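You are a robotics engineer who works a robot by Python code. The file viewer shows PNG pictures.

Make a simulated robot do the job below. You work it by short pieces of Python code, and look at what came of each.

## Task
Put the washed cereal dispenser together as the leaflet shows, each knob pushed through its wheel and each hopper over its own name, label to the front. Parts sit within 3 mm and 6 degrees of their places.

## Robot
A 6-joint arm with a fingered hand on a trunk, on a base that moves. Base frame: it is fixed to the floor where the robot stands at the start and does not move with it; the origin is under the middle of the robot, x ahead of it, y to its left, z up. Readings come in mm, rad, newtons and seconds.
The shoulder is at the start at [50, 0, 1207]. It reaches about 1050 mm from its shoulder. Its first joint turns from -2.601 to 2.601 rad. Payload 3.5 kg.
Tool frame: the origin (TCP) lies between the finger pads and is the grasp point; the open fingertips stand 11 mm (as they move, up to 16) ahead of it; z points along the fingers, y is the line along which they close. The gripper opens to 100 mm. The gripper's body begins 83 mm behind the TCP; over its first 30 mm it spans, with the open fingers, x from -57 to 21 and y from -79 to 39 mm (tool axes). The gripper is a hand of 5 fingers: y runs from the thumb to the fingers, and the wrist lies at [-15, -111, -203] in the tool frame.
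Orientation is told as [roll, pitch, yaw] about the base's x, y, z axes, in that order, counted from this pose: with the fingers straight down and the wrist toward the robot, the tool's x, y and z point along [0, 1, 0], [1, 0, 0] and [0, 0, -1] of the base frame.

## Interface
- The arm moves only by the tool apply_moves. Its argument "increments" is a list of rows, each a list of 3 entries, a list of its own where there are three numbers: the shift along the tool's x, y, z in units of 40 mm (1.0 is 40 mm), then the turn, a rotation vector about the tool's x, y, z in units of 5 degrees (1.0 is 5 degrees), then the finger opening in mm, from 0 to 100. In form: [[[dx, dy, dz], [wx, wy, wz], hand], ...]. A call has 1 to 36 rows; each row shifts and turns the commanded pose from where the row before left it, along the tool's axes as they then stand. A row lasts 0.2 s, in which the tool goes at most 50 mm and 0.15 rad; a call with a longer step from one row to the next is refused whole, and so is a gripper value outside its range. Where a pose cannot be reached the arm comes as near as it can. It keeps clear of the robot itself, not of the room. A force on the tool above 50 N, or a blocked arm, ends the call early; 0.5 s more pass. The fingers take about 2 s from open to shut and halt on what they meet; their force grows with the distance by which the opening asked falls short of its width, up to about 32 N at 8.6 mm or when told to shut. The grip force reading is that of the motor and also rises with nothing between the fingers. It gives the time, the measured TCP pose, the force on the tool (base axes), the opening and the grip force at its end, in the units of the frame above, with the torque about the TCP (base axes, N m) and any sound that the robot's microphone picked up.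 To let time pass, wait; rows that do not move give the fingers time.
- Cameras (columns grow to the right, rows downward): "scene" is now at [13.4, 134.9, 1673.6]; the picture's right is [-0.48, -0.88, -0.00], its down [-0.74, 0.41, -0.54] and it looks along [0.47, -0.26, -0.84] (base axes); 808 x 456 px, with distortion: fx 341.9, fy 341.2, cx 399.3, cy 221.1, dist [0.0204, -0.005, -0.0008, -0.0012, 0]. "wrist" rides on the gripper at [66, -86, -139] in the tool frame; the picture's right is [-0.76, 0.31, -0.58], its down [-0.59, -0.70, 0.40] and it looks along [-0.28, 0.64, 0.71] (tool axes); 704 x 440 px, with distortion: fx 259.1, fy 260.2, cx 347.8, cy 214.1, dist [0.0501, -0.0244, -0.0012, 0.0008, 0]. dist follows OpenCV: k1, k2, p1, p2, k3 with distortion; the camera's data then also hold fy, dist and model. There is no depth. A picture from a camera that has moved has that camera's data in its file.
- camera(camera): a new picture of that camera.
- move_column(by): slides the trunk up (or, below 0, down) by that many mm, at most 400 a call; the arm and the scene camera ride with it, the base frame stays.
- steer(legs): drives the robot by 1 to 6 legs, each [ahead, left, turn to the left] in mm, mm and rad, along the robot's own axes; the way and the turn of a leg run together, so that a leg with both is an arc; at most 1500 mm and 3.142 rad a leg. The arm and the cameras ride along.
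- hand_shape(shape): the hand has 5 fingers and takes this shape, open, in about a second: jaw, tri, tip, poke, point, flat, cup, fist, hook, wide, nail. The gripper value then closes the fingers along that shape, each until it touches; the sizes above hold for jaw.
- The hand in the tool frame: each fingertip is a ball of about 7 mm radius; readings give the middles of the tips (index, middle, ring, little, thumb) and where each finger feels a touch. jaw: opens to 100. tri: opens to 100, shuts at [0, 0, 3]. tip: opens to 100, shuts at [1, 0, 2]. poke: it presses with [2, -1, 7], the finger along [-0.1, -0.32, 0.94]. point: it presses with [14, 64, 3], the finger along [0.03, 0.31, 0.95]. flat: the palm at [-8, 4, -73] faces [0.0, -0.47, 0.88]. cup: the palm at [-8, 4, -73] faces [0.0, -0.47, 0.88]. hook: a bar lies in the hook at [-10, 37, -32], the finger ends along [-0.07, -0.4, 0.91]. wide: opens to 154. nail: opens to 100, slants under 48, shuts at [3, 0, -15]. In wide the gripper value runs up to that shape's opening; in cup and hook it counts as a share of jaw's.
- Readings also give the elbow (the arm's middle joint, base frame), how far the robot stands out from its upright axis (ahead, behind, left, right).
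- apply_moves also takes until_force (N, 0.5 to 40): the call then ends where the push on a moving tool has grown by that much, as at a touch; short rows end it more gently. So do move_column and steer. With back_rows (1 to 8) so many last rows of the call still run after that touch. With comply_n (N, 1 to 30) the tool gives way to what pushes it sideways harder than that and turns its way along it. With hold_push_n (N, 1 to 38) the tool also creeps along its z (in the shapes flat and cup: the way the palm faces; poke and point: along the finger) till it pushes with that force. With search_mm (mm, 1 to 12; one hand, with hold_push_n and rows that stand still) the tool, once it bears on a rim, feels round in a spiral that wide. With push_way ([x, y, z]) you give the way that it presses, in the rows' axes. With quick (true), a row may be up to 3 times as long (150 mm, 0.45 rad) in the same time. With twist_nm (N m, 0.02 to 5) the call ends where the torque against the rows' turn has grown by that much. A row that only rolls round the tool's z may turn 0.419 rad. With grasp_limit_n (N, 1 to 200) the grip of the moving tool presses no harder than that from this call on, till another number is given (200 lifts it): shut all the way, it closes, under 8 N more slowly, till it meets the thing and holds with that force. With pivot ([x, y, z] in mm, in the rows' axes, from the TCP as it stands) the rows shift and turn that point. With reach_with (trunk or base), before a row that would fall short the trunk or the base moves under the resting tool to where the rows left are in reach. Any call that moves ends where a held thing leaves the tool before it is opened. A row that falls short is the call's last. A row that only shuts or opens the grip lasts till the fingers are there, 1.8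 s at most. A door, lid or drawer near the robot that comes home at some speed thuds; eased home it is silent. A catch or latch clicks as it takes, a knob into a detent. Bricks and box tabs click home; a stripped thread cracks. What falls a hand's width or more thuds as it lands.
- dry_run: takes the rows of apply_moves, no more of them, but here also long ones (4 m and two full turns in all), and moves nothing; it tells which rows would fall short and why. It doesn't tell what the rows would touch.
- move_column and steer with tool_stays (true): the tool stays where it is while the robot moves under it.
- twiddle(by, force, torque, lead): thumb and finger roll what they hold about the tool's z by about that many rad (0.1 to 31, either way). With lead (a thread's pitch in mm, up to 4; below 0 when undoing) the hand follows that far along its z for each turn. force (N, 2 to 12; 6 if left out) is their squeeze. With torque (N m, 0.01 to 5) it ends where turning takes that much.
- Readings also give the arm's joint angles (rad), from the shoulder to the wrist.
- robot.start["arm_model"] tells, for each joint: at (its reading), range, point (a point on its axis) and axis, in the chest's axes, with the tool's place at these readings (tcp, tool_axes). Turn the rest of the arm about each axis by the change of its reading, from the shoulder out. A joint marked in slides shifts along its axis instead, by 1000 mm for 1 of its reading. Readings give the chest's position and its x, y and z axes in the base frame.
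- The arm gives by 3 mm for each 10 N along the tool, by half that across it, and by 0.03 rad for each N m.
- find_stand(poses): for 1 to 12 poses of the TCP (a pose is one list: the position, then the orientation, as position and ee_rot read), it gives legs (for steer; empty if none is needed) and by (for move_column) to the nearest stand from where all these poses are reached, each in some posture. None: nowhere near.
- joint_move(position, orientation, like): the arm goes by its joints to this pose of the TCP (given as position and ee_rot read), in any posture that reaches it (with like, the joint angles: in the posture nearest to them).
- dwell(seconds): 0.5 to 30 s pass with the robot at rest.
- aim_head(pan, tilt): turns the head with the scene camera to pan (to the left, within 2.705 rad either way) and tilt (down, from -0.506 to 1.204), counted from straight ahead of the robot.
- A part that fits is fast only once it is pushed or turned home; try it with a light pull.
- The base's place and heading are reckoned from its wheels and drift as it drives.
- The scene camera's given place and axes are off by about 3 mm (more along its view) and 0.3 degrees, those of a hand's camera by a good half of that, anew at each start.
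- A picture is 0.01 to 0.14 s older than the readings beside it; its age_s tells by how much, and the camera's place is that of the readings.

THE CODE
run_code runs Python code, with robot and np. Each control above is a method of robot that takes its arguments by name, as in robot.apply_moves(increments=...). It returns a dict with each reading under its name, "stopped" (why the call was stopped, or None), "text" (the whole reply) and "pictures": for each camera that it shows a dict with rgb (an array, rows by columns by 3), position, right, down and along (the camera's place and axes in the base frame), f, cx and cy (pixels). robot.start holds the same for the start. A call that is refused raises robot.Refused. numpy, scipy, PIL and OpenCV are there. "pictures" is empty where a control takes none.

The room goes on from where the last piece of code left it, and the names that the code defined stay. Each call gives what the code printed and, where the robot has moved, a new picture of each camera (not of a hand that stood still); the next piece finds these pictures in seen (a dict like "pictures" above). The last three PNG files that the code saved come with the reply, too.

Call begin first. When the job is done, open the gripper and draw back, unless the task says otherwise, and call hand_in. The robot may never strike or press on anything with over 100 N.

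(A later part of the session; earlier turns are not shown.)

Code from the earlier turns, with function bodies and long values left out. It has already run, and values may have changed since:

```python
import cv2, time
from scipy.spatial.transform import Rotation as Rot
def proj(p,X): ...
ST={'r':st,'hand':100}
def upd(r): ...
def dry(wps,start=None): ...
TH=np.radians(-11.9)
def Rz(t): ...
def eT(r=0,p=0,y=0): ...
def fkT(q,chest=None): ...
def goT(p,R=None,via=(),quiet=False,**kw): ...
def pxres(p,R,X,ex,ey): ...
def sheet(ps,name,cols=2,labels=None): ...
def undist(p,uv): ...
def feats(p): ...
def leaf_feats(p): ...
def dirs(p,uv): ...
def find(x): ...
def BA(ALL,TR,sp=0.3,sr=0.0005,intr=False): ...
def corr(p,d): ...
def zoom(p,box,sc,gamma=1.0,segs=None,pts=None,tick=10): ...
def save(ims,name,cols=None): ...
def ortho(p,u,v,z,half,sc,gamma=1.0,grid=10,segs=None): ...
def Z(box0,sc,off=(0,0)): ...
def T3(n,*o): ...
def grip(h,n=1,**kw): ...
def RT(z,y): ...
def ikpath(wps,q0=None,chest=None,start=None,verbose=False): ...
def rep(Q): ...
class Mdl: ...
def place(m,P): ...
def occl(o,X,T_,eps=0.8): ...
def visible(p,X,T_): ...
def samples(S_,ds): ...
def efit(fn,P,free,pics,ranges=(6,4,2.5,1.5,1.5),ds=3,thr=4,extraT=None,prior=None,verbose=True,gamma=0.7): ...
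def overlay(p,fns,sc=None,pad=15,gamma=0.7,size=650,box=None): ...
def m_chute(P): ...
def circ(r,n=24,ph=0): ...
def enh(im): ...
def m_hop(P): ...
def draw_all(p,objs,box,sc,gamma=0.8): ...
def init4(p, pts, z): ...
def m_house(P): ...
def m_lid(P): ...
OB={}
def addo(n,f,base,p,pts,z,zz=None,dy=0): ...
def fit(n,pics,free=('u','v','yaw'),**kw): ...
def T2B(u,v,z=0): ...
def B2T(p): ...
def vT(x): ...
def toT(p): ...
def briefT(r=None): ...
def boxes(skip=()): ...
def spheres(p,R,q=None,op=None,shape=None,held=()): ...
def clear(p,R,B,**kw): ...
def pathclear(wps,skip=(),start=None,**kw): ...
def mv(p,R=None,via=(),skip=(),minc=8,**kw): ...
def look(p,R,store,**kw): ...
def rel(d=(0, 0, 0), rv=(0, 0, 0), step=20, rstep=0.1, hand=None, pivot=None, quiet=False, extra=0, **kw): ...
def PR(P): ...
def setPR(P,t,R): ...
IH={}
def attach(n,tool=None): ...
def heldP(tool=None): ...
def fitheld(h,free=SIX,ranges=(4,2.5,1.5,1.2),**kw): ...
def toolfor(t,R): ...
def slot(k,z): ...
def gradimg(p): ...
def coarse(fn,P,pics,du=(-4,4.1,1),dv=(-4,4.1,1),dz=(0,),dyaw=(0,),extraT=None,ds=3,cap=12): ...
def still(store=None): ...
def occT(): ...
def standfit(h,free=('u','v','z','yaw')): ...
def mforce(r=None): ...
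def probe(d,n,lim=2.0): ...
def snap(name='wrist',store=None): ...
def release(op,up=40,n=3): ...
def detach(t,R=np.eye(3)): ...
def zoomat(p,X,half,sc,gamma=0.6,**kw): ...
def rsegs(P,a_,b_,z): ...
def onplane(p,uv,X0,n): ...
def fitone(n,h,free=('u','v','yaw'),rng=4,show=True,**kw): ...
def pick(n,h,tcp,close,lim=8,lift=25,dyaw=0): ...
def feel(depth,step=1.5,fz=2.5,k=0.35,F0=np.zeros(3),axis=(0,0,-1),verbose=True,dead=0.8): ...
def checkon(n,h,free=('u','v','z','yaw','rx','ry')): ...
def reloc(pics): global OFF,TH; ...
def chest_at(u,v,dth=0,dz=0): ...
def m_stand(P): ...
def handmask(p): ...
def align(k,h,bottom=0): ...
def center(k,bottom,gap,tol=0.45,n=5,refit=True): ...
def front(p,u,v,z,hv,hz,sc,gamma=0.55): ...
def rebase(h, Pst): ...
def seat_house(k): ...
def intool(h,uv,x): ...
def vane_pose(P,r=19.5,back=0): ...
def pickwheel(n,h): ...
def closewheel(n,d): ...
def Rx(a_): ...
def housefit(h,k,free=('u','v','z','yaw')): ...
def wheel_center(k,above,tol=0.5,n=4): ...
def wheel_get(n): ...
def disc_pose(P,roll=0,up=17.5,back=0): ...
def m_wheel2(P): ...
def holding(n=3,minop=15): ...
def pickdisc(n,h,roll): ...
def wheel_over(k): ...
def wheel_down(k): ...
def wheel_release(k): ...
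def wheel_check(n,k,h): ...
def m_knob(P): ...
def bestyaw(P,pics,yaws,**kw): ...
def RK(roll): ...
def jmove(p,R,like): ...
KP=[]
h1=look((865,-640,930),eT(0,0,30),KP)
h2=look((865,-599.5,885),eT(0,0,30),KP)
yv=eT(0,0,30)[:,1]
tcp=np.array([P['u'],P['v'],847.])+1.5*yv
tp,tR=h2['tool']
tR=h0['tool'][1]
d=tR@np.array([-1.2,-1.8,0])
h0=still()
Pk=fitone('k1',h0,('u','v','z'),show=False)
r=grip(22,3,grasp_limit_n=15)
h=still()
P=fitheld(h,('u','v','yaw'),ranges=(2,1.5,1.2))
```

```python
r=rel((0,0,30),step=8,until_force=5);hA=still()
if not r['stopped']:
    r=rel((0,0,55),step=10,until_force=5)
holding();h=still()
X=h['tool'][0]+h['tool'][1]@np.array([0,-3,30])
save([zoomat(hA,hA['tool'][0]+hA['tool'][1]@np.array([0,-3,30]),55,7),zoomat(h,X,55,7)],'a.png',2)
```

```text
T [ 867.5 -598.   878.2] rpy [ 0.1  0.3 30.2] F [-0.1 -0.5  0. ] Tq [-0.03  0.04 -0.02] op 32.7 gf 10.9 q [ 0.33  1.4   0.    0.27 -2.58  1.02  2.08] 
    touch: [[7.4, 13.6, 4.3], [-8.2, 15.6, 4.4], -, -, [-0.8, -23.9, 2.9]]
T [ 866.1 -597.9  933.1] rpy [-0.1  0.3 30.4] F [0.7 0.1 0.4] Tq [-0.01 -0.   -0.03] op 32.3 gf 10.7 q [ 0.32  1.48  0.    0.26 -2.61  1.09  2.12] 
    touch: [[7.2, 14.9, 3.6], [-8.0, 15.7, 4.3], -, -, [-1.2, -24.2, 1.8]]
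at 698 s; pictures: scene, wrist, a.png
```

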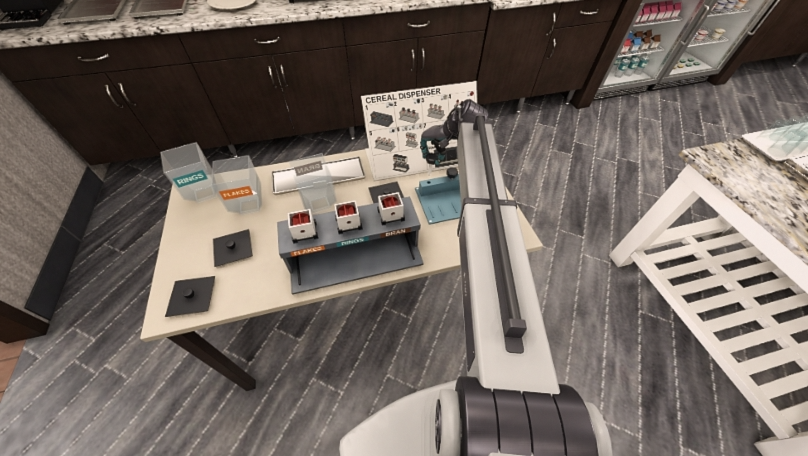

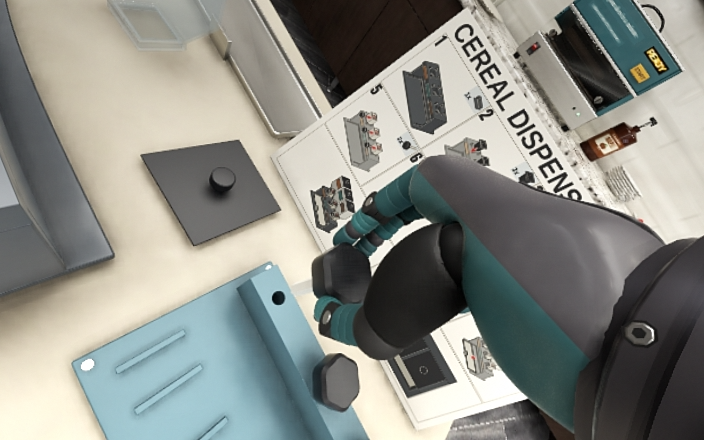

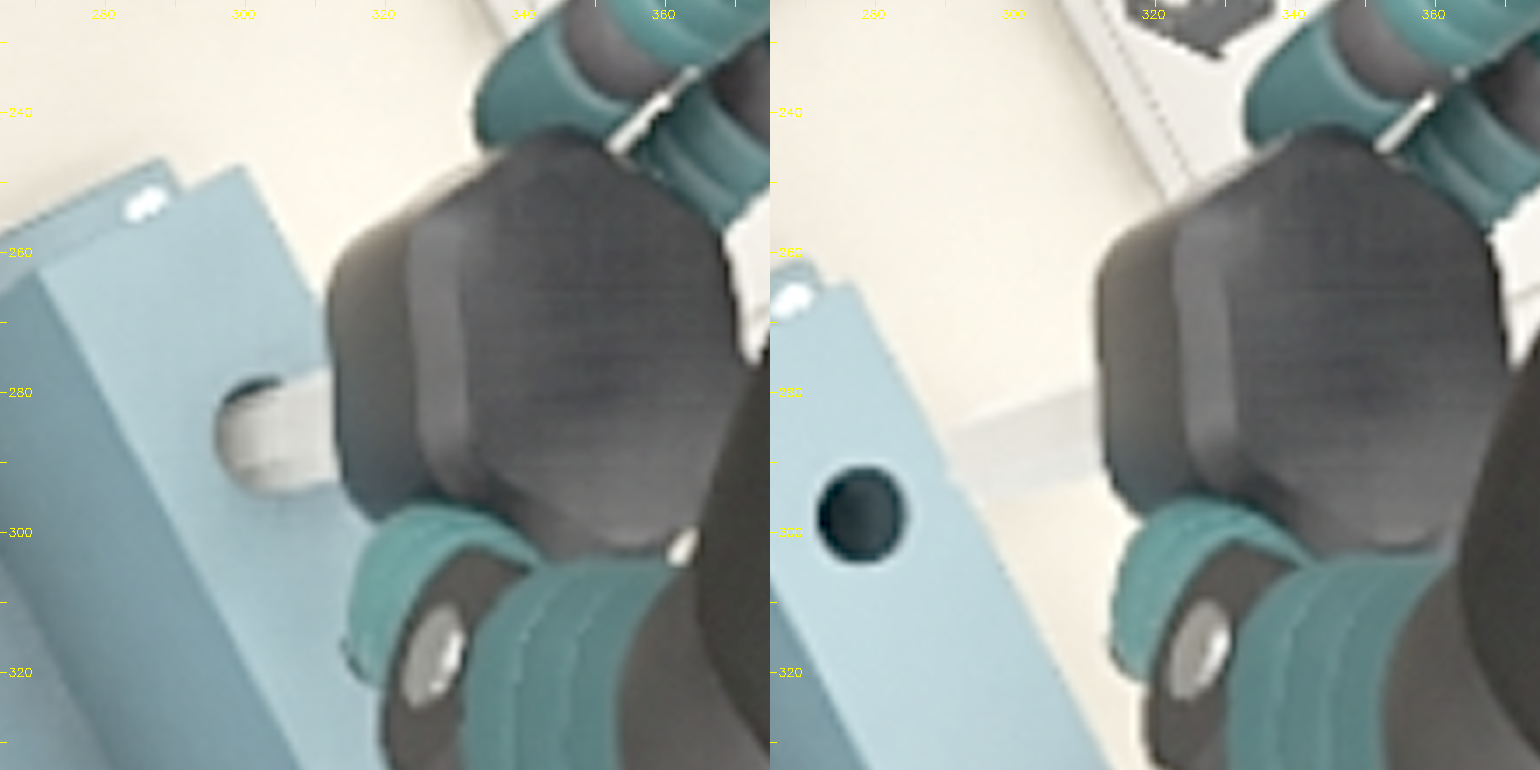

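```python
ST['held']=[((0,-3,0),21),((0,-3,25),8),((0,-3,40),8),((0,-3,55),8),((0,-3,70),8)]
SP=[]
mv((830,-500,930),eT(0,0,30),via=[((866,-598,945),eT(0,0,30))],step=25);holding()
h=still(SP)
X=h['tool'][0]+h['tool'][1]@np.array([0,-3,35])
save([zoomat(h,X,45,10,gamma=0.8)],'a.png',1)
```

```text
T [ 833.7 -497.4  931.6] rpy [ 0.3  0.  30. ] F [-0.2  0.7  0. ] Tq [ 0.03 -0.    0.  ] op 32.0 gf 10.8 q [ 0.2   1.46  0.    0.2  -2.64  1.01  2.24] 
    touch: [[6.8, 14.2, 3.8], [-7.2, 16.4, 4.4], -, -, [-0.9, -23.6, 2.2]]
at 701 s; pictures: scene, wrist, a.png
```

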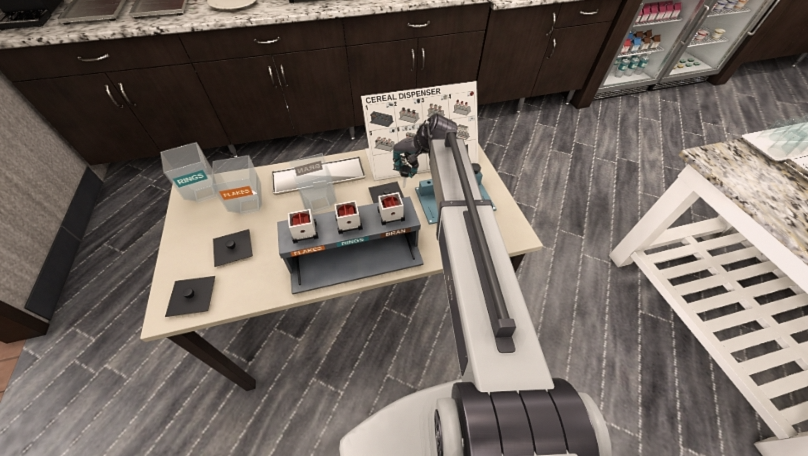

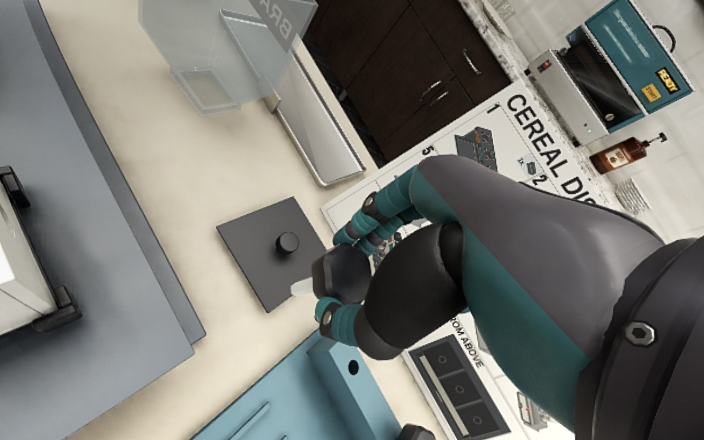

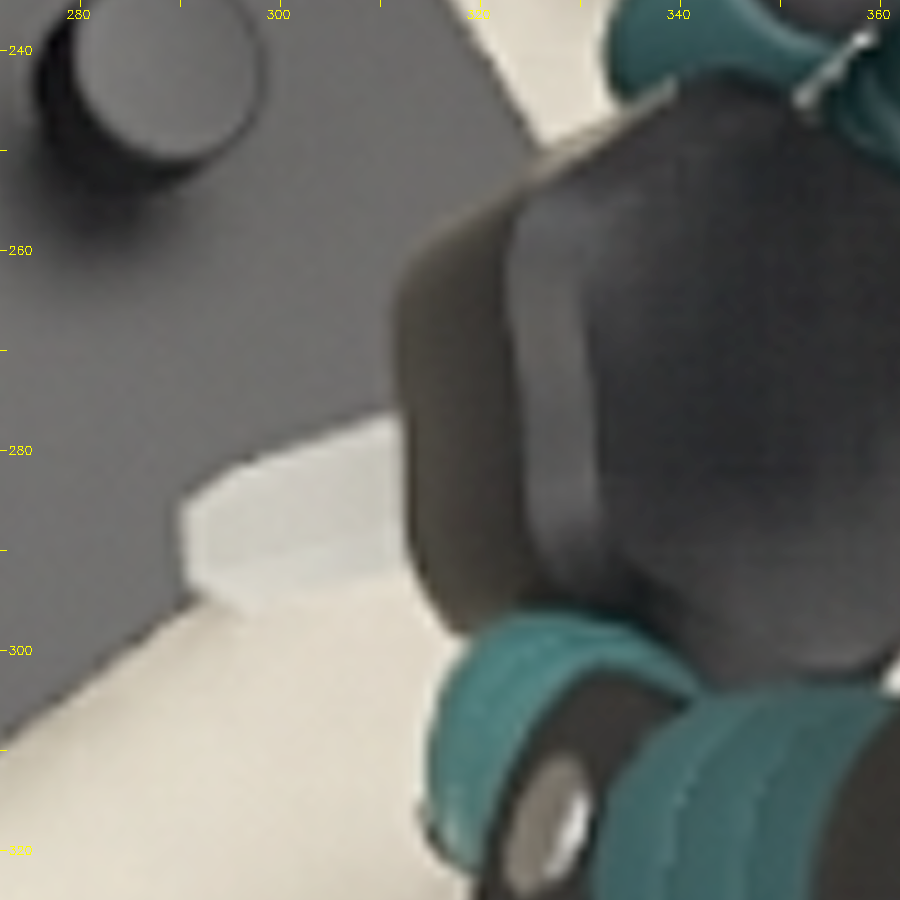

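```python
mv((826,-478,930),eT(0,0,30),step=25);holding()
h=still(SP)
X=h['tool'][0]+h['tool'][1]@np.array([0,-3,35])
IH['P']['SL']=80
P=heldP(h['tool'])
c=proj(h,X)[0];box=tuple(np.r_[c-42,c+55].astype(int))
save([overlay(h,m_knob(P),box=np.array(box),sc=8)],'a.png',1)
```

```text
T [ 824.  -478.1  929.5] rpy [ 0.  -0.3 29.9] F [ 0.4 -0.5 -0.5] Tq [ 0.02 -0.02 -0.01] op 32.1 gf 10.8 q [ 0.18  1.46  0.    0.19 -2.65  0.99  2.26] 
    touch: [[7.3, 14.1, 4.2], [-6.0, 16.0, 4.4], -, -, [-0.4, -23.6, 1.6]]
at 703 s; pictures: scene, wrist, a.png
```

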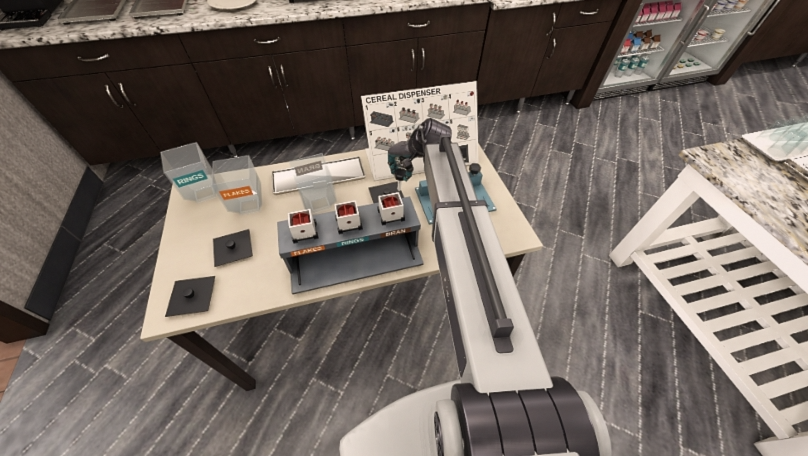

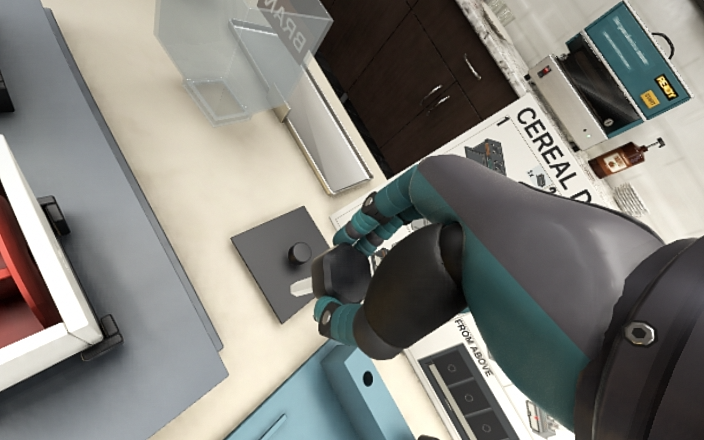

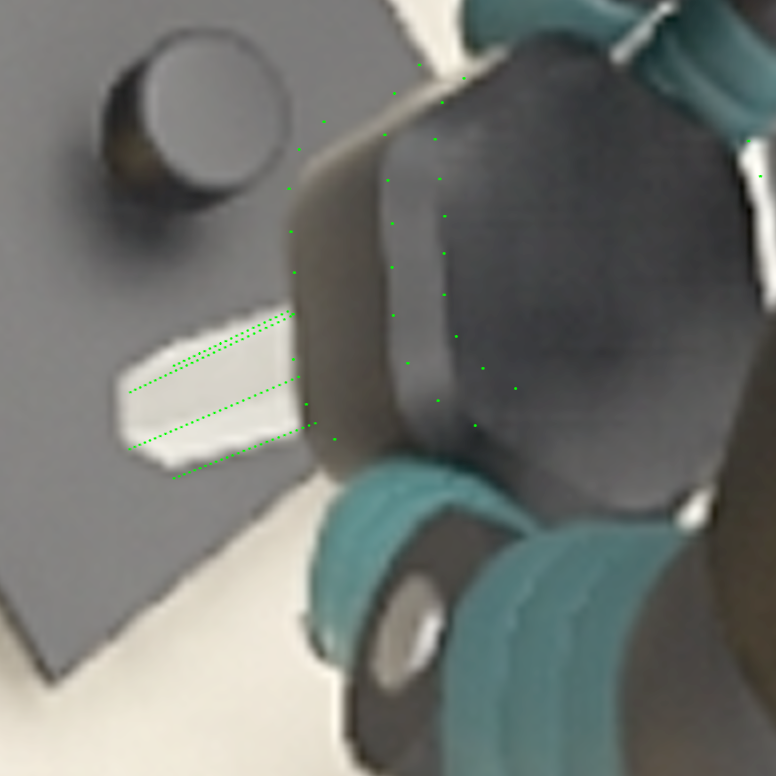

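```python
def kmask():
    m=np.ones((440,704),np.uint8)
    cv2.fillPoly(m,[np.array([(311,310),(317,296),(326,293),(338,296),(345,301),(361,301),(364,290),(369,276),(378,260),(410,230),(704,150),(704,440),(311,440)])],0)
    return m
def m_knob(P):
    m=Mdl();th=np.arange(36)*2*np.pi/36;rr=P['r0']+P['r1']*np.cos(6*th)
    lp=lambda dr,z:[((r_-dr)*np.cos(t),(r_-dr)*np.sin(t),z) for r_,t in zip(rr,th)]
    A_=lp(P['cw'],0);B_=lp(0,-P['ch']);C_=lp(0,-P['H']);m.loop(A_);m.loop(B_);m.loop(C_);m.walls(A_,B_,False);m.walls(B_,C_,False)
    for L_,z in ((A_,0),(C_,-P['H'])): m.T+=[((0,0,z),L_[i],L_[(i+1)%36]) for i in range(36)]
    z0=-P['H']-P['col'];z1=-P['SL']
    D_=[(x,y,-P['H']) for x,y in circ(P['cr'],12)];E_=[(x,y,z0) for x,y in circ(P['cr'],12)];m.walls(D_,E_,False);m.cap(E_)
    F_=[(x,y,z0) for x,y in circ(P['sr'],6,np.radians(P['sph']))];G_=[(x,y,z1) for x,y in circ(P['sr'],6,np.radians(P['sph']))];m.walls(F_,G_,True);m.loop(G_);m.cap(G_)
    return place(m,P)
IH['f']=m_knob
for n in ('k2','k3'): OB[n]=(m_knob,OB[n][1])
```

```text
at 703 s; pictures: none, as the robot has not moved
```

```python
h['mask']=kmask()
P=heldP(h['tool']);tR=h['tool'][1]
# start: head 2 mm toward the thumb
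t,R=PR(P);R=Rot.from_rotvec(tR[:,0]*np.radians(-2.5)).as_matrix()@R;t=t-2*tR[:,1];P=setPR(P,t,R);P['SL']=82
for free,prior in [(['u','v','rx','ry','yaw','SL','sr'],{}),(['u','v','z','rx','ry','yaw','SL','sr'],{'z':1}),(['u','v','z','rx','ry','yaw','SL','sr','sph'],{'z':1})]:
    P2=efit(m_knob,P,free,[h],ranges=(3,2,1.5,1.2,1.2),ds=1.5,prior=prior)
    t,R=PR(P2);print('head',(tR.T@(t-h['tool'][0])).round(1),'tip',(tR.T@(t-R[:,2]*P2['SL']-h['tool'][0])).round(1))
c=proj(h,X)[0];box=np.r_[c-np.array([25,50]),c+np.array([70,30])].astype(int)
save([overlay(h,m_knob(P2),box=box,sc=10)],'a.png',1)
```

```text
{'u': 819.9, 'v': -485.2, 'rx': 3.2, 'ry': -2.5, 'yaw': 2.7, 'SL': 80.9, 'sr': 6.0} n 184 med 0.21 in 0.9
head [-2.1 -6.1 -7.4] tip [ 0.5 -1.5 73.2]
{'u': 820.5, 'v': -485.2, 'z': 935.5, 'rx': 3.1, 'ry': -2.6, 'yaw': 3.0, 'SL': 81.3, 'sr': 6.1} n 183 med 0.16 in 0.92
head [-2.4 -5.6 -6.6] tip [ 0.  -0.9 74.6]
{'u': 820.6, 'v': -485.2, 'z': 935.4, 'rx': 3.1, 'ry': -2.6, 'yaw': 3.2, 'SL': 80.1, 'sr': 6.6, 'sph': -14.8} n 176 med 0.16 in 0.9
head [-2.4 -5.5 -6.5] tip [-0.  -0.9 73.5]
at 703 s; pictures: a.png
```

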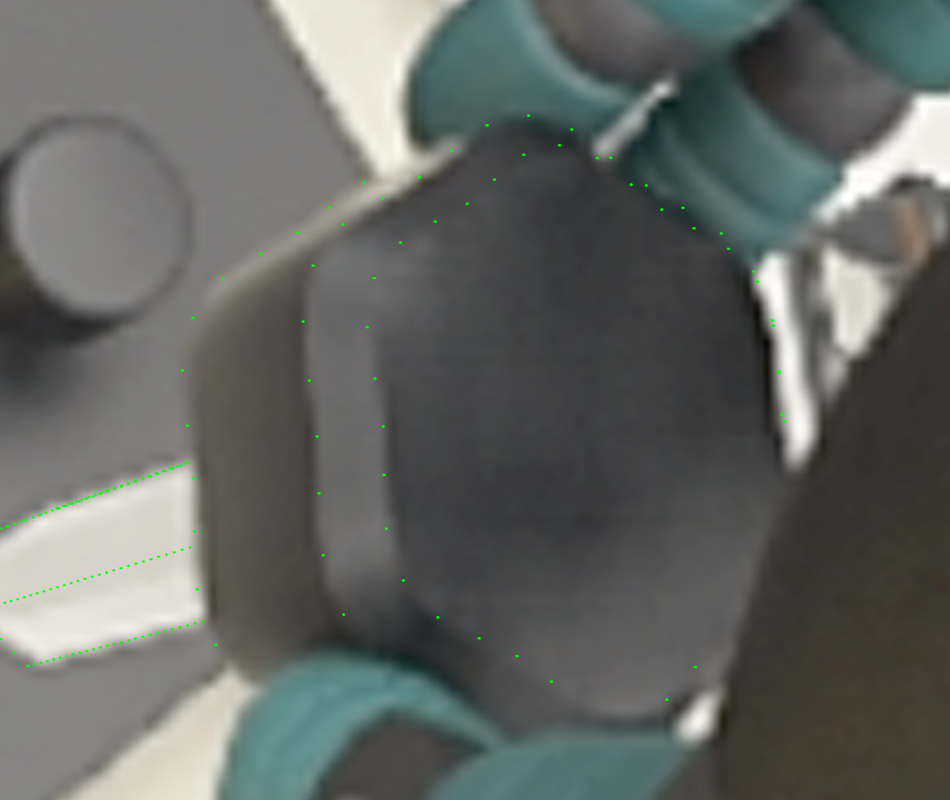

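```python
P2=efit(m_knob,P,['u','v','z','rx','ry','yaw','SL','sr'],[h],ranges=(3,2,1.5,1.2,1.2),ds=1.5,prior={'z':1})
def setheld(P,h):
    tp,tR=h['tool'];t,R=PR(P);IH.update(P=P,t=tR.T@(t-tp),R=tR.T@R)
setheld(P2,h);hdark=h
ST['held']=[((-2,-5,2),21),((-1,-4,25),7),((-1,-3,40),7),((0,-2,55),7),((0,-1,68),7)]
mv((722,-476,990),eT(0,0,30),via=[((824,-478,995),eT(0,0,30))],step=25,minc=6);holding()
h=still(SP);h['mask']=kmask();Pst=standfit(h)
save([overlay(h,[m_stand(Pst),m_knob(heldP(h['tool']))],box=np.array([150,150,400,400]),sc=3.5)],'a.png',1)
```

```text
{'u': 820.5, 'v': -485.2, 'z': 935.5, 'rx': 3.1, 'ry': -2.6, 'yaw': 3.0, 'SL': 81.3, 'sr': 6.1} n 183 med 0.16 in 0.92
T [ 720.1 -479.8  988.7] rpy [ 0.1 -0.2 30. ] F [ 0.5  0.1 -0.1] Tq [ 0.01 -0.03 -0.01] op 32.1 gf 10.6 q [ 0.22  1.54  0.    0.09 -2.66  1.09  2.28] 
    touch: [[7.2, 14.2, 3.8], [-7.1, 15.1, 3.7], -, -, [0.2, -24.4, 1.6]]
stand {'u': 684.5, 'v': -293.9, 'z': 899.1, 'yaw': -0.0} n 394 med 0.4 in 0.66
at 705 s; pictures: scene, wrist, a.png
```

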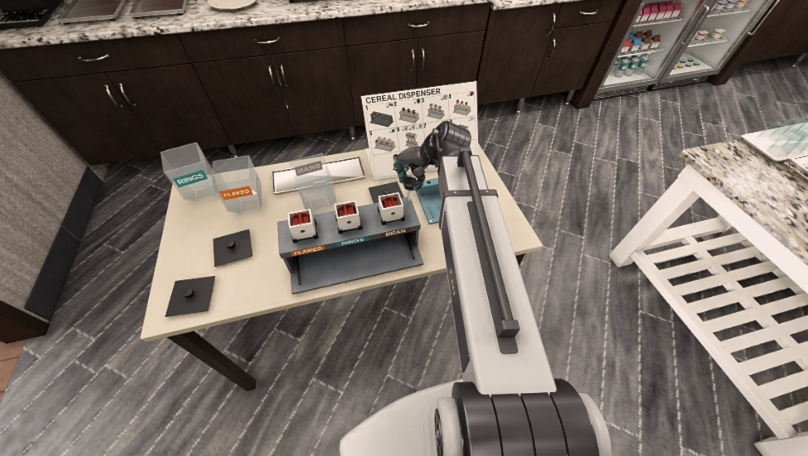

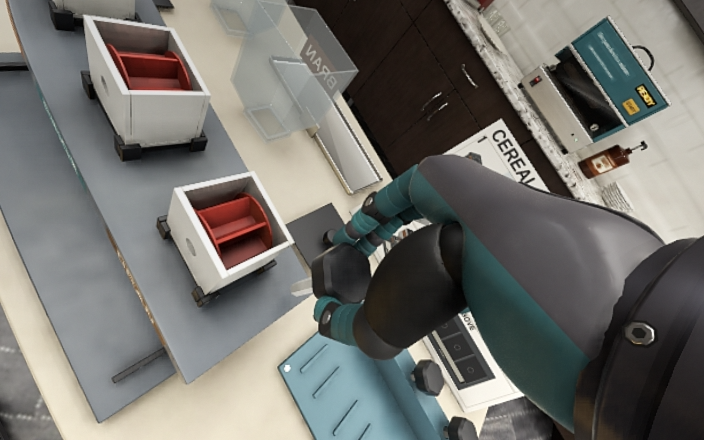

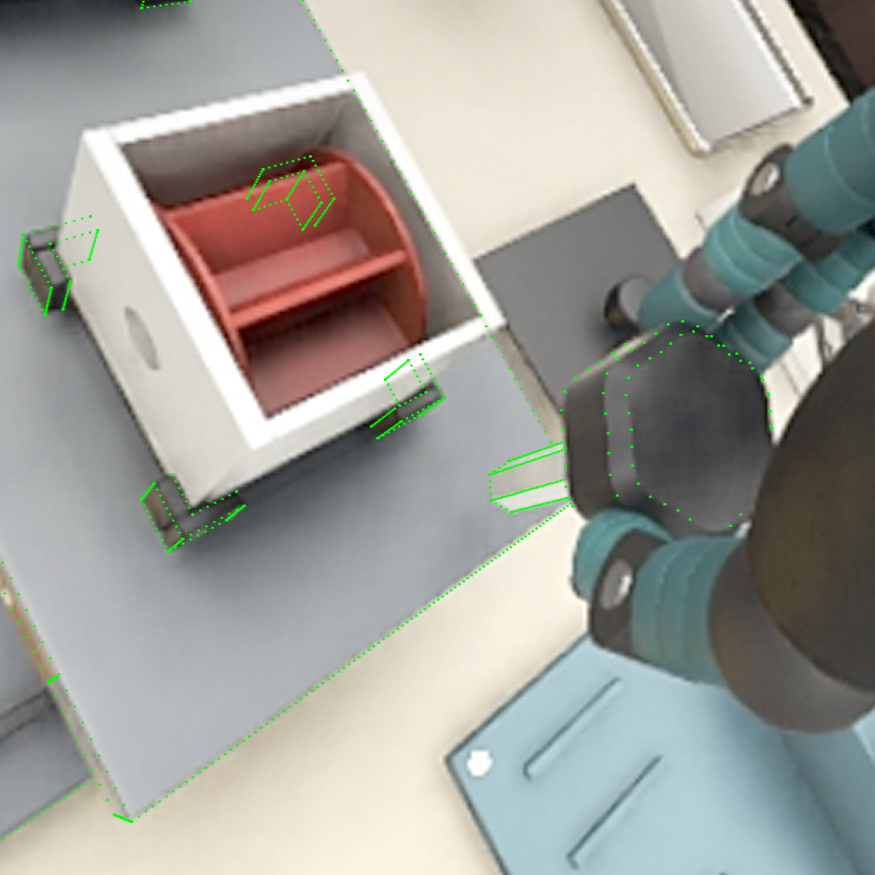

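```python
rel((0,4,-10),step=5,until_force=2)
ok=probe((0,0,-0.8),14,lim=1.0)
h=still(SP);h['mask']=kmask();Pst=standfit(h);P=heldP(h['tool']);t,R=PR(P);print('tip z by model',(t-R[:,2]*P['SL']).round(1),'tool',h['tool'][0].round(1))
htouch=h
save([overlay(h,[m_knob(P)],box=np.array([270,230,380,330]),sc=8)],'a.png',1)
```

```text
T [ 722.5 -476.1  980.3] rpy [ 0.2  0.  29.8] F [-0.4 -0.7  0.6] Tq [0.03 0.03 0.01] op 32.1 gf 10.7 q [ 0.2   1.53  0.    0.09 -2.66  1.07  2.28] 
    touch: [[8.0, 14.1, 3.9], [-7.4, 15.1, 4.7], -, -, [0.5, -24.3, 1.8]]
[ 722.5 -476.4  979.1] F [ 0.1  0.3 -0.1] Tq [0.02 0.   0.02] op 32.1
[ 722.8 -475.4  978.6] F [ 0.1  0.1 -0. ] Tq [-0.01 -0.01 -0.01] op 32.1
[ 721.2 -475.1  978.9] F [ 0.1 -0.2  1.6] Tq [0.01 0.02 0.05] op 33.1
stand {'u': 685.7, 'v': -294.5, 'z': 899.2, 'yaw': -0.0} n 371 med 0.39 in 0.67
tip z by model [ 721.1 -474.9  902.6] tool [ 721.9 -474.7  977.3]
at 710 s; pictures: scene, wrist, a.png
```

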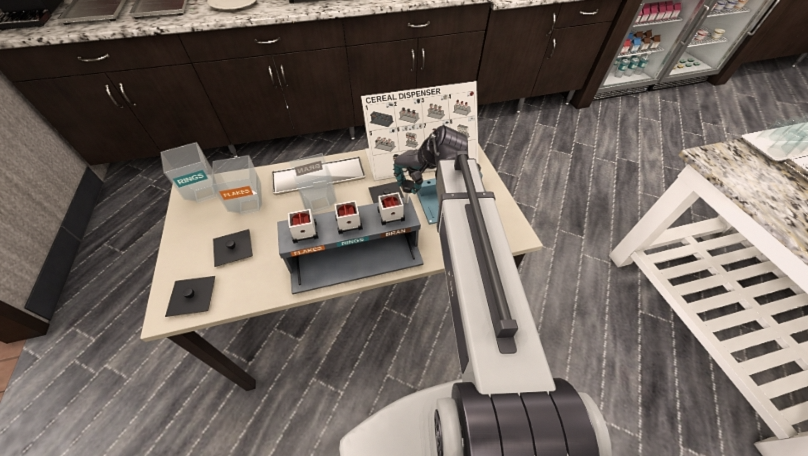

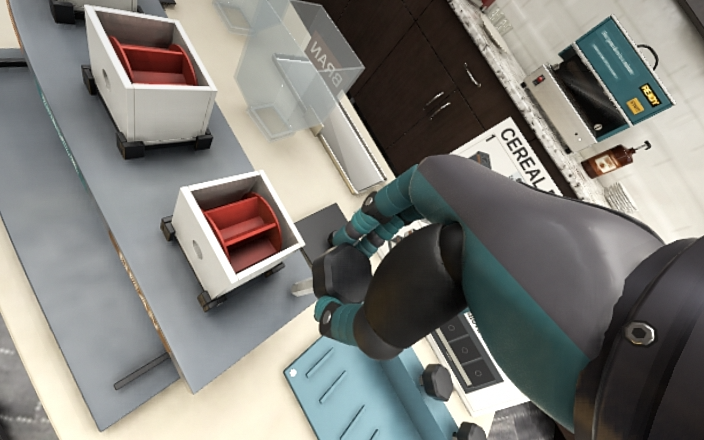

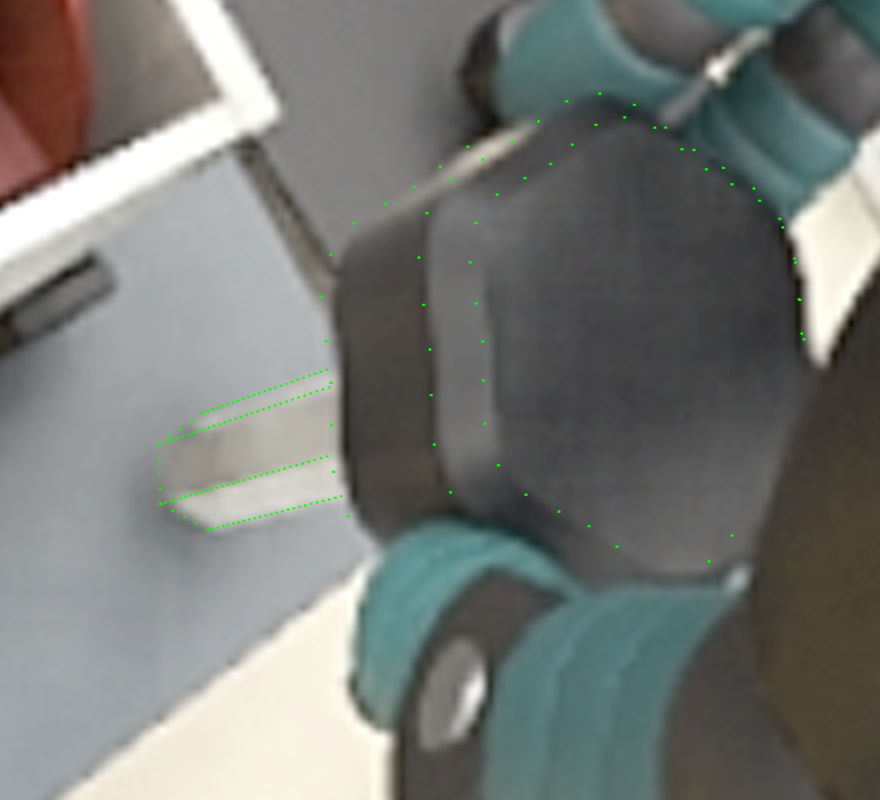

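```python
rel((0,0,25),step=10);holding()
s=snap('scene');cam=s['position'];print(cam)
rng=np.random.default_rng(0);C=[]
for i in range(20000):
    q=np.array([rng.uniform(-0.2,0.7),rng.uniform(1.8,2.3),0,rng.uniform(0.02,0.1),rng.uniform(-2.6,0),rng.uniform(0.5,1.8),rng.uniform(-1,2.5)])
    pp,RR=fkT(q);X=pp+RR[:,2]*40;d=X-cam;D=np.linalg.norm(d);dt=RR.T@d/D
    if D<400 and abs(dt[2])<0.15 and abs(dt[0])>0.9: C.append((D,q,pp,RR,dt))
C.sort(key=lambda c:c[0]);print(len(C))
for c in C[:40:3]: print(round(c[0]),c[1].round(2),c[2].round(0),c[3][:,2].round(2),c[4].round(2))
```

```text
T [ 722.  -475.7 1003. ] rpy [ 0.2 -0.1 29.8] F [-0.2 -0.5 -0.8] Tq [-0.    0.02  0.02] op 30.8 gf 10.6 q [ 0.21  1.57  0.    0.09 -2.67  1.1   2.3 ] 
    touch: [[6.9, 13.9, 3.6], [-7.9, 15.3, 3.8], -, -, [-1.1, -23.3, 3.3]]
[  55.48 -277.99 1679.58]
38
321 [-0.09  2.24  0.    0.04 -0.87  1.5   2.28] [ 373. -212. 1626.] [-0.46  0.89 -0.06] [-0.96 -0.23 -0.14]
324 [-0.15  2.19  0.    0.03 -0.74  1.47  1.97] [ 371. -205. 1624.] [-0.4   0.91  0.09] [-0.91 -0.41 -0.07]
359 [-0.17  2.25  0.    0.05 -0.91  1.3   2.26] [ 401. -177. 1658.] [-0.39  0.92  0.03] [-1.   -0.03 -0.  ]
366 [ 0.1   2.21  0.    0.04 -0.1   1.38  1.2 ] [ 404. -401. 1718.] [-0.05  0.64  0.76] [-0.94 -0.35 -0.07]
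370 [-0.08  2.23  0.    0.09 -0.23  1.38  1.42] [ 424. -314. 1744.] [-0.23  0.74  0.63] [-0.96 -0.26 -0.09]
377 [-0.14  2.14  0.    0.05 -0.29  1.34  1.36] [ 436. -279. 1688.] [-0.14  0.77  0.63] [-0.93 -0.37 -0.03]
379 [ 0.18  2.26  0.    0.06 -0.74  1.42  1.87] [ 434. -313. 1675.] [-0.    0.99  0.13] [-0.93 -0.37  0.01]
382 [ 0.23  2.26  0.    0.04 -1.05  1.78 -0.49] [ 438. -305. 1625.] [-0.02  0.65  0.76] [ 0.92 -0.37 -0.07]
388 [-0.06  2.2   0.    0.09 -0.46  1.35  1.72] [ 448. -278. 1719.] [-0.25  0.87  0.42] [-0.97 -0.2  -0.11]
390 [-0.15  2.16  0.    0.05 -0.86  1.37  2.04] [ 431. -182. 1625.] [-0.31  0.95  0.05] [-0.97 -0.24  0.03]
393 [-0.06  2.17  0.    0.08 -0.61  1.42  1.67] [ 450. -246. 1673.] [-0.19  0.94  0.29] [-0.91 -0.41 -0.01]
394 [ 0.27  2.29  0.    0.08 -0.59  1.34  1.93] [ 441. -373. 1727.] [0.   0.96 0.26] [-0.98 -0.15 -0.1 ]
398 [-0.15  2.21  0.    0.04 -0.05  1.12  1.29] [ 444. -325. 1741.] [-0.06  0.61  0.79] [-0.99 -0.05  0.09]
at 711 s; pictures: scene, wrist
```

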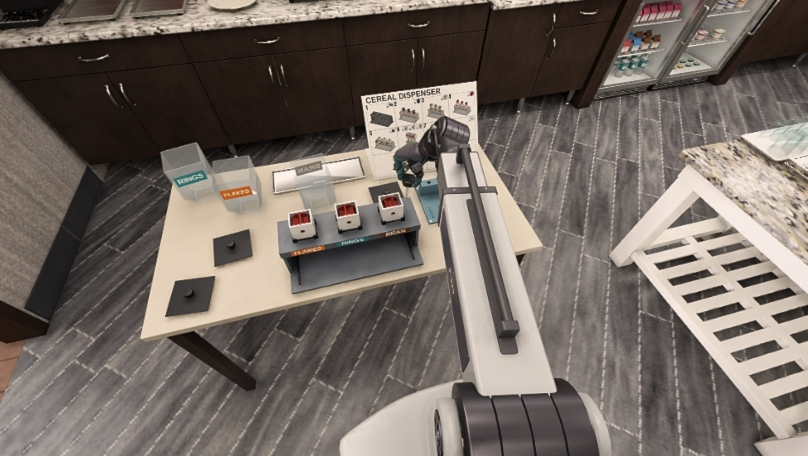

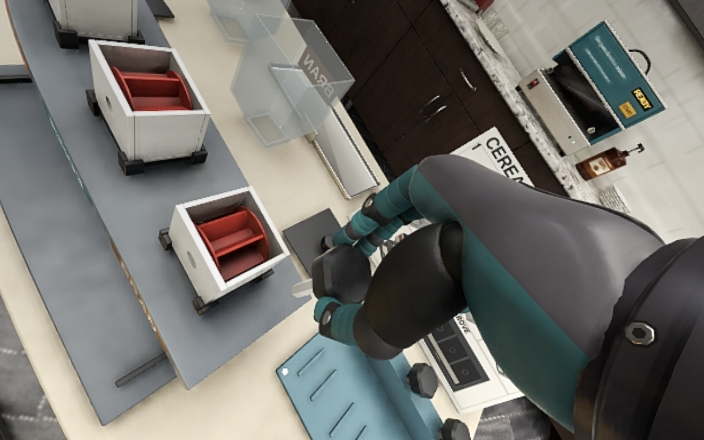

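```python
upd(robot.aim_head(pan=0.2,tilt=0.15))
q0=np.array(ST['r']['joint angles']);q1=np.array([-0.09,2.18,0,0.04,-0.87,1.5,2.28])
qm=q0.copy();qm[1]=1.8
W=[fkT(qm)]+[fkT(qm+(q1-qm)*a_) for a_ in np.linspace(0,1,7)[1:]]
for w in W: print(w[0].round(0),w[1][:,2].round(2))
print(pathclear(W,held=ST['held']))
print(dry([(T2B(*w[0]),Rz(TH)@w[1]) for w in W]))
```

```text
[ 754. -480. 1156.] [ 0.22 -0.05 -0.97]
[ 737. -384. 1222.] [ 0.27  0.26 -0.93]
[ 700. -301. 1300.] [ 0.24  0.54 -0.81]
[ 642. -238. 1385.] [ 0.14  0.76 -0.63]
[ 568. -200. 1469.] [-0.02  0.9  -0.43]
[ 484. -192. 1546.] [-0.23  0.95 -0.22]
[ 400. -211. 1608.] [-0.46  0.89 -0.04]
(23.4, 'hoC', [-0.0, -1.0, 68.0], [725.0, -476.0, 1014.0])
every row is in reach
at 713 s; pictures: scene, wrist
```

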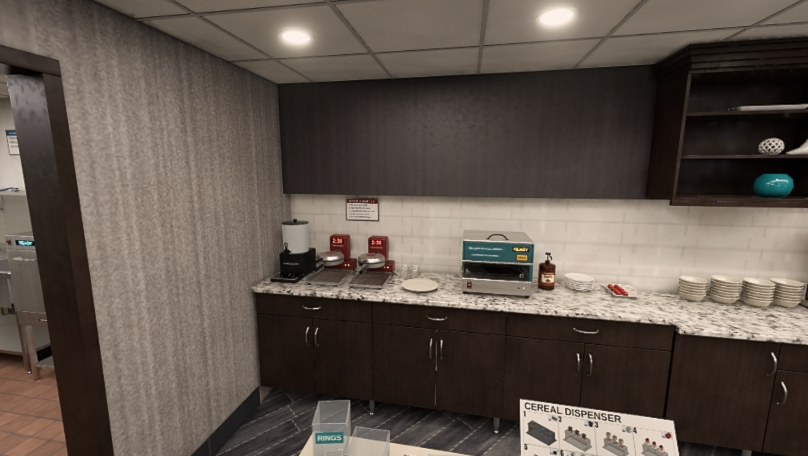

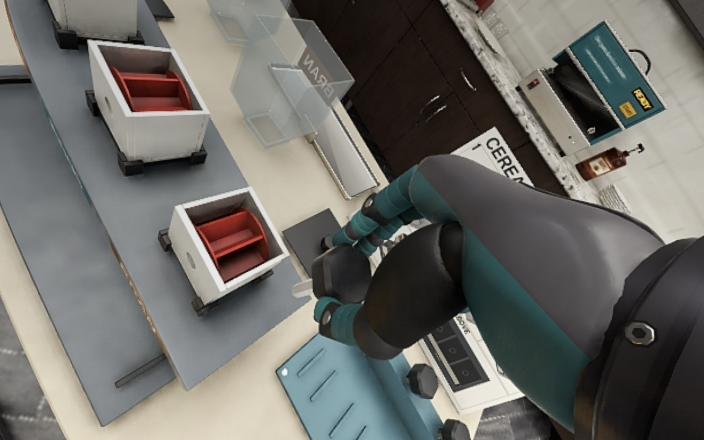

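```python
r=grip(15,3,grasp_limit_n=20);briefT();print(r['fingertips'])
h=still()
goT(*W[0],step=25,rstep=0.06);holding()
save([overlay(dict(h,mask=kmask()),[m_knob(heldP(h['tool']))],box=np.array([270,230,380,330]),sc=8)],'a.png',1)
```

```text
T [ 722.4 -475.3 1003. ] rpy [ 0.2 -0.1 29.8] F [-0.   0.7  0. ] Tq [-0.    0.02  0.  ] op 31.6 gf 14.0 q [ 0.2   1.57  0.    0.09 -2.67  1.1   2.3 ] 
    mean force: [0.08, 0.12, 0.02]
    touch: [[7.0, 13.8, 4.4], [-7.5, 16.4, 3.8], -, -, [-1.3, -22.8, 2.2]]
[[8.2, 19.5, 4.5], [-9.1, 20.3, 3.3], [-22.9, -18.5, -55.8], [-31.4, -17.6, -62.5], [0.1, -28.1, 2.1]]
T [ 754.1 -480.4 1153.4] rpy [-9.  -9.7 31.1] F [-0.1 -0.5 -0.9] Tq [-0.    0.02 -0.01] op 31.5 gf 14.1 q [ 0.2   1.8   0.    0.09 -2.68  1.1   2.3 ] 
    touch: [[7.1, 14.4, 3.5], [-7.5, 15.8, 4.6], -, -, [-1.4, -22.6, 2.2]]
at 716 s; pictures: scene, wrist, a.png
```

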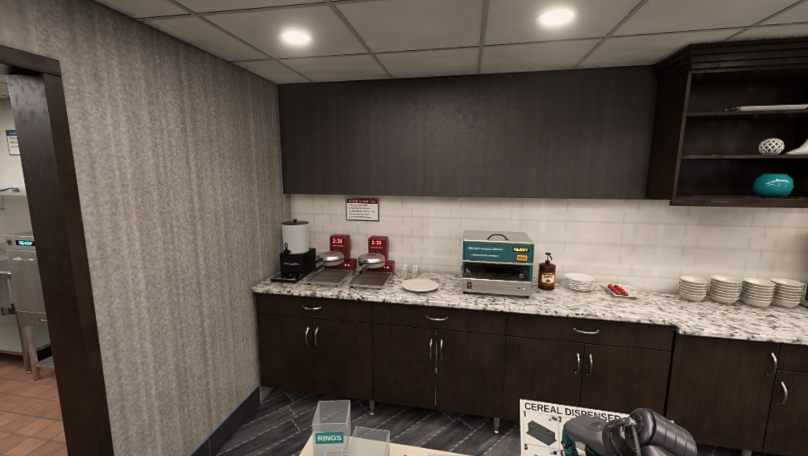

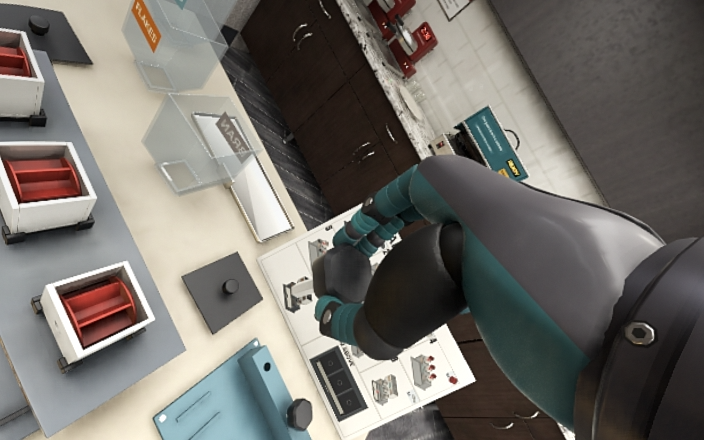

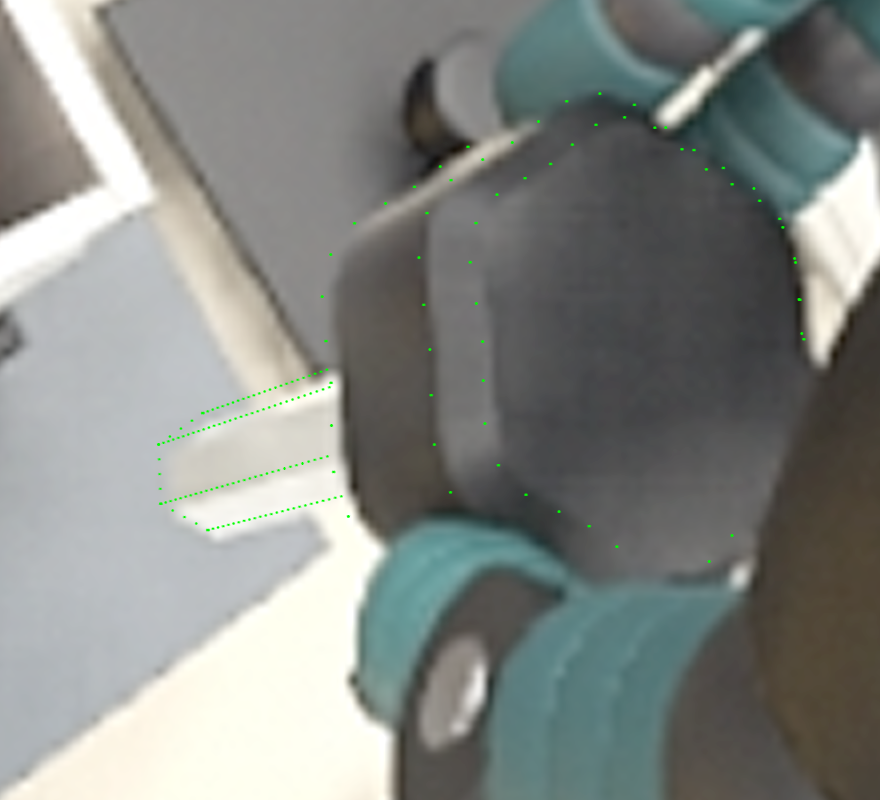

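```python
for w in W[1:]:
    goT(*w,step=25,rstep=0.08,quiet=True);holding()
briefT()
h=still();s=snap('scene');h['mask']=kmask()
P=heldP(h['tool']);t,R=PR(P);X=t-R[:,2]*40
im=zoomat(s,X,70,8,gamma=0.7)
c=proj(s,X)[0]
save([im],'a.png',1);save([overlay(s,[m_knob(P)],box=np.r_[c-70,c+70].astype(int),sc=6)],'b.png',1)
```

```text
T [ 397.8 -211.4 1609. ] rpy [ -1.1 -87.8 118.3] F [-0.   0.6  0.5] Tq [-0.02 -0.    0.01] op 29.9 gf 13.4 q [-0.09  2.18  0.    0.04 -0.87  1.5   2.28] 
    touch: [[7.3, 14.0, 3.4], [-6.6, 16.1, 4.0], -, -, [-0.6, -24.2, 2.2]]
at 726 s; pictures: scene, wrist, a.png, b.png
```

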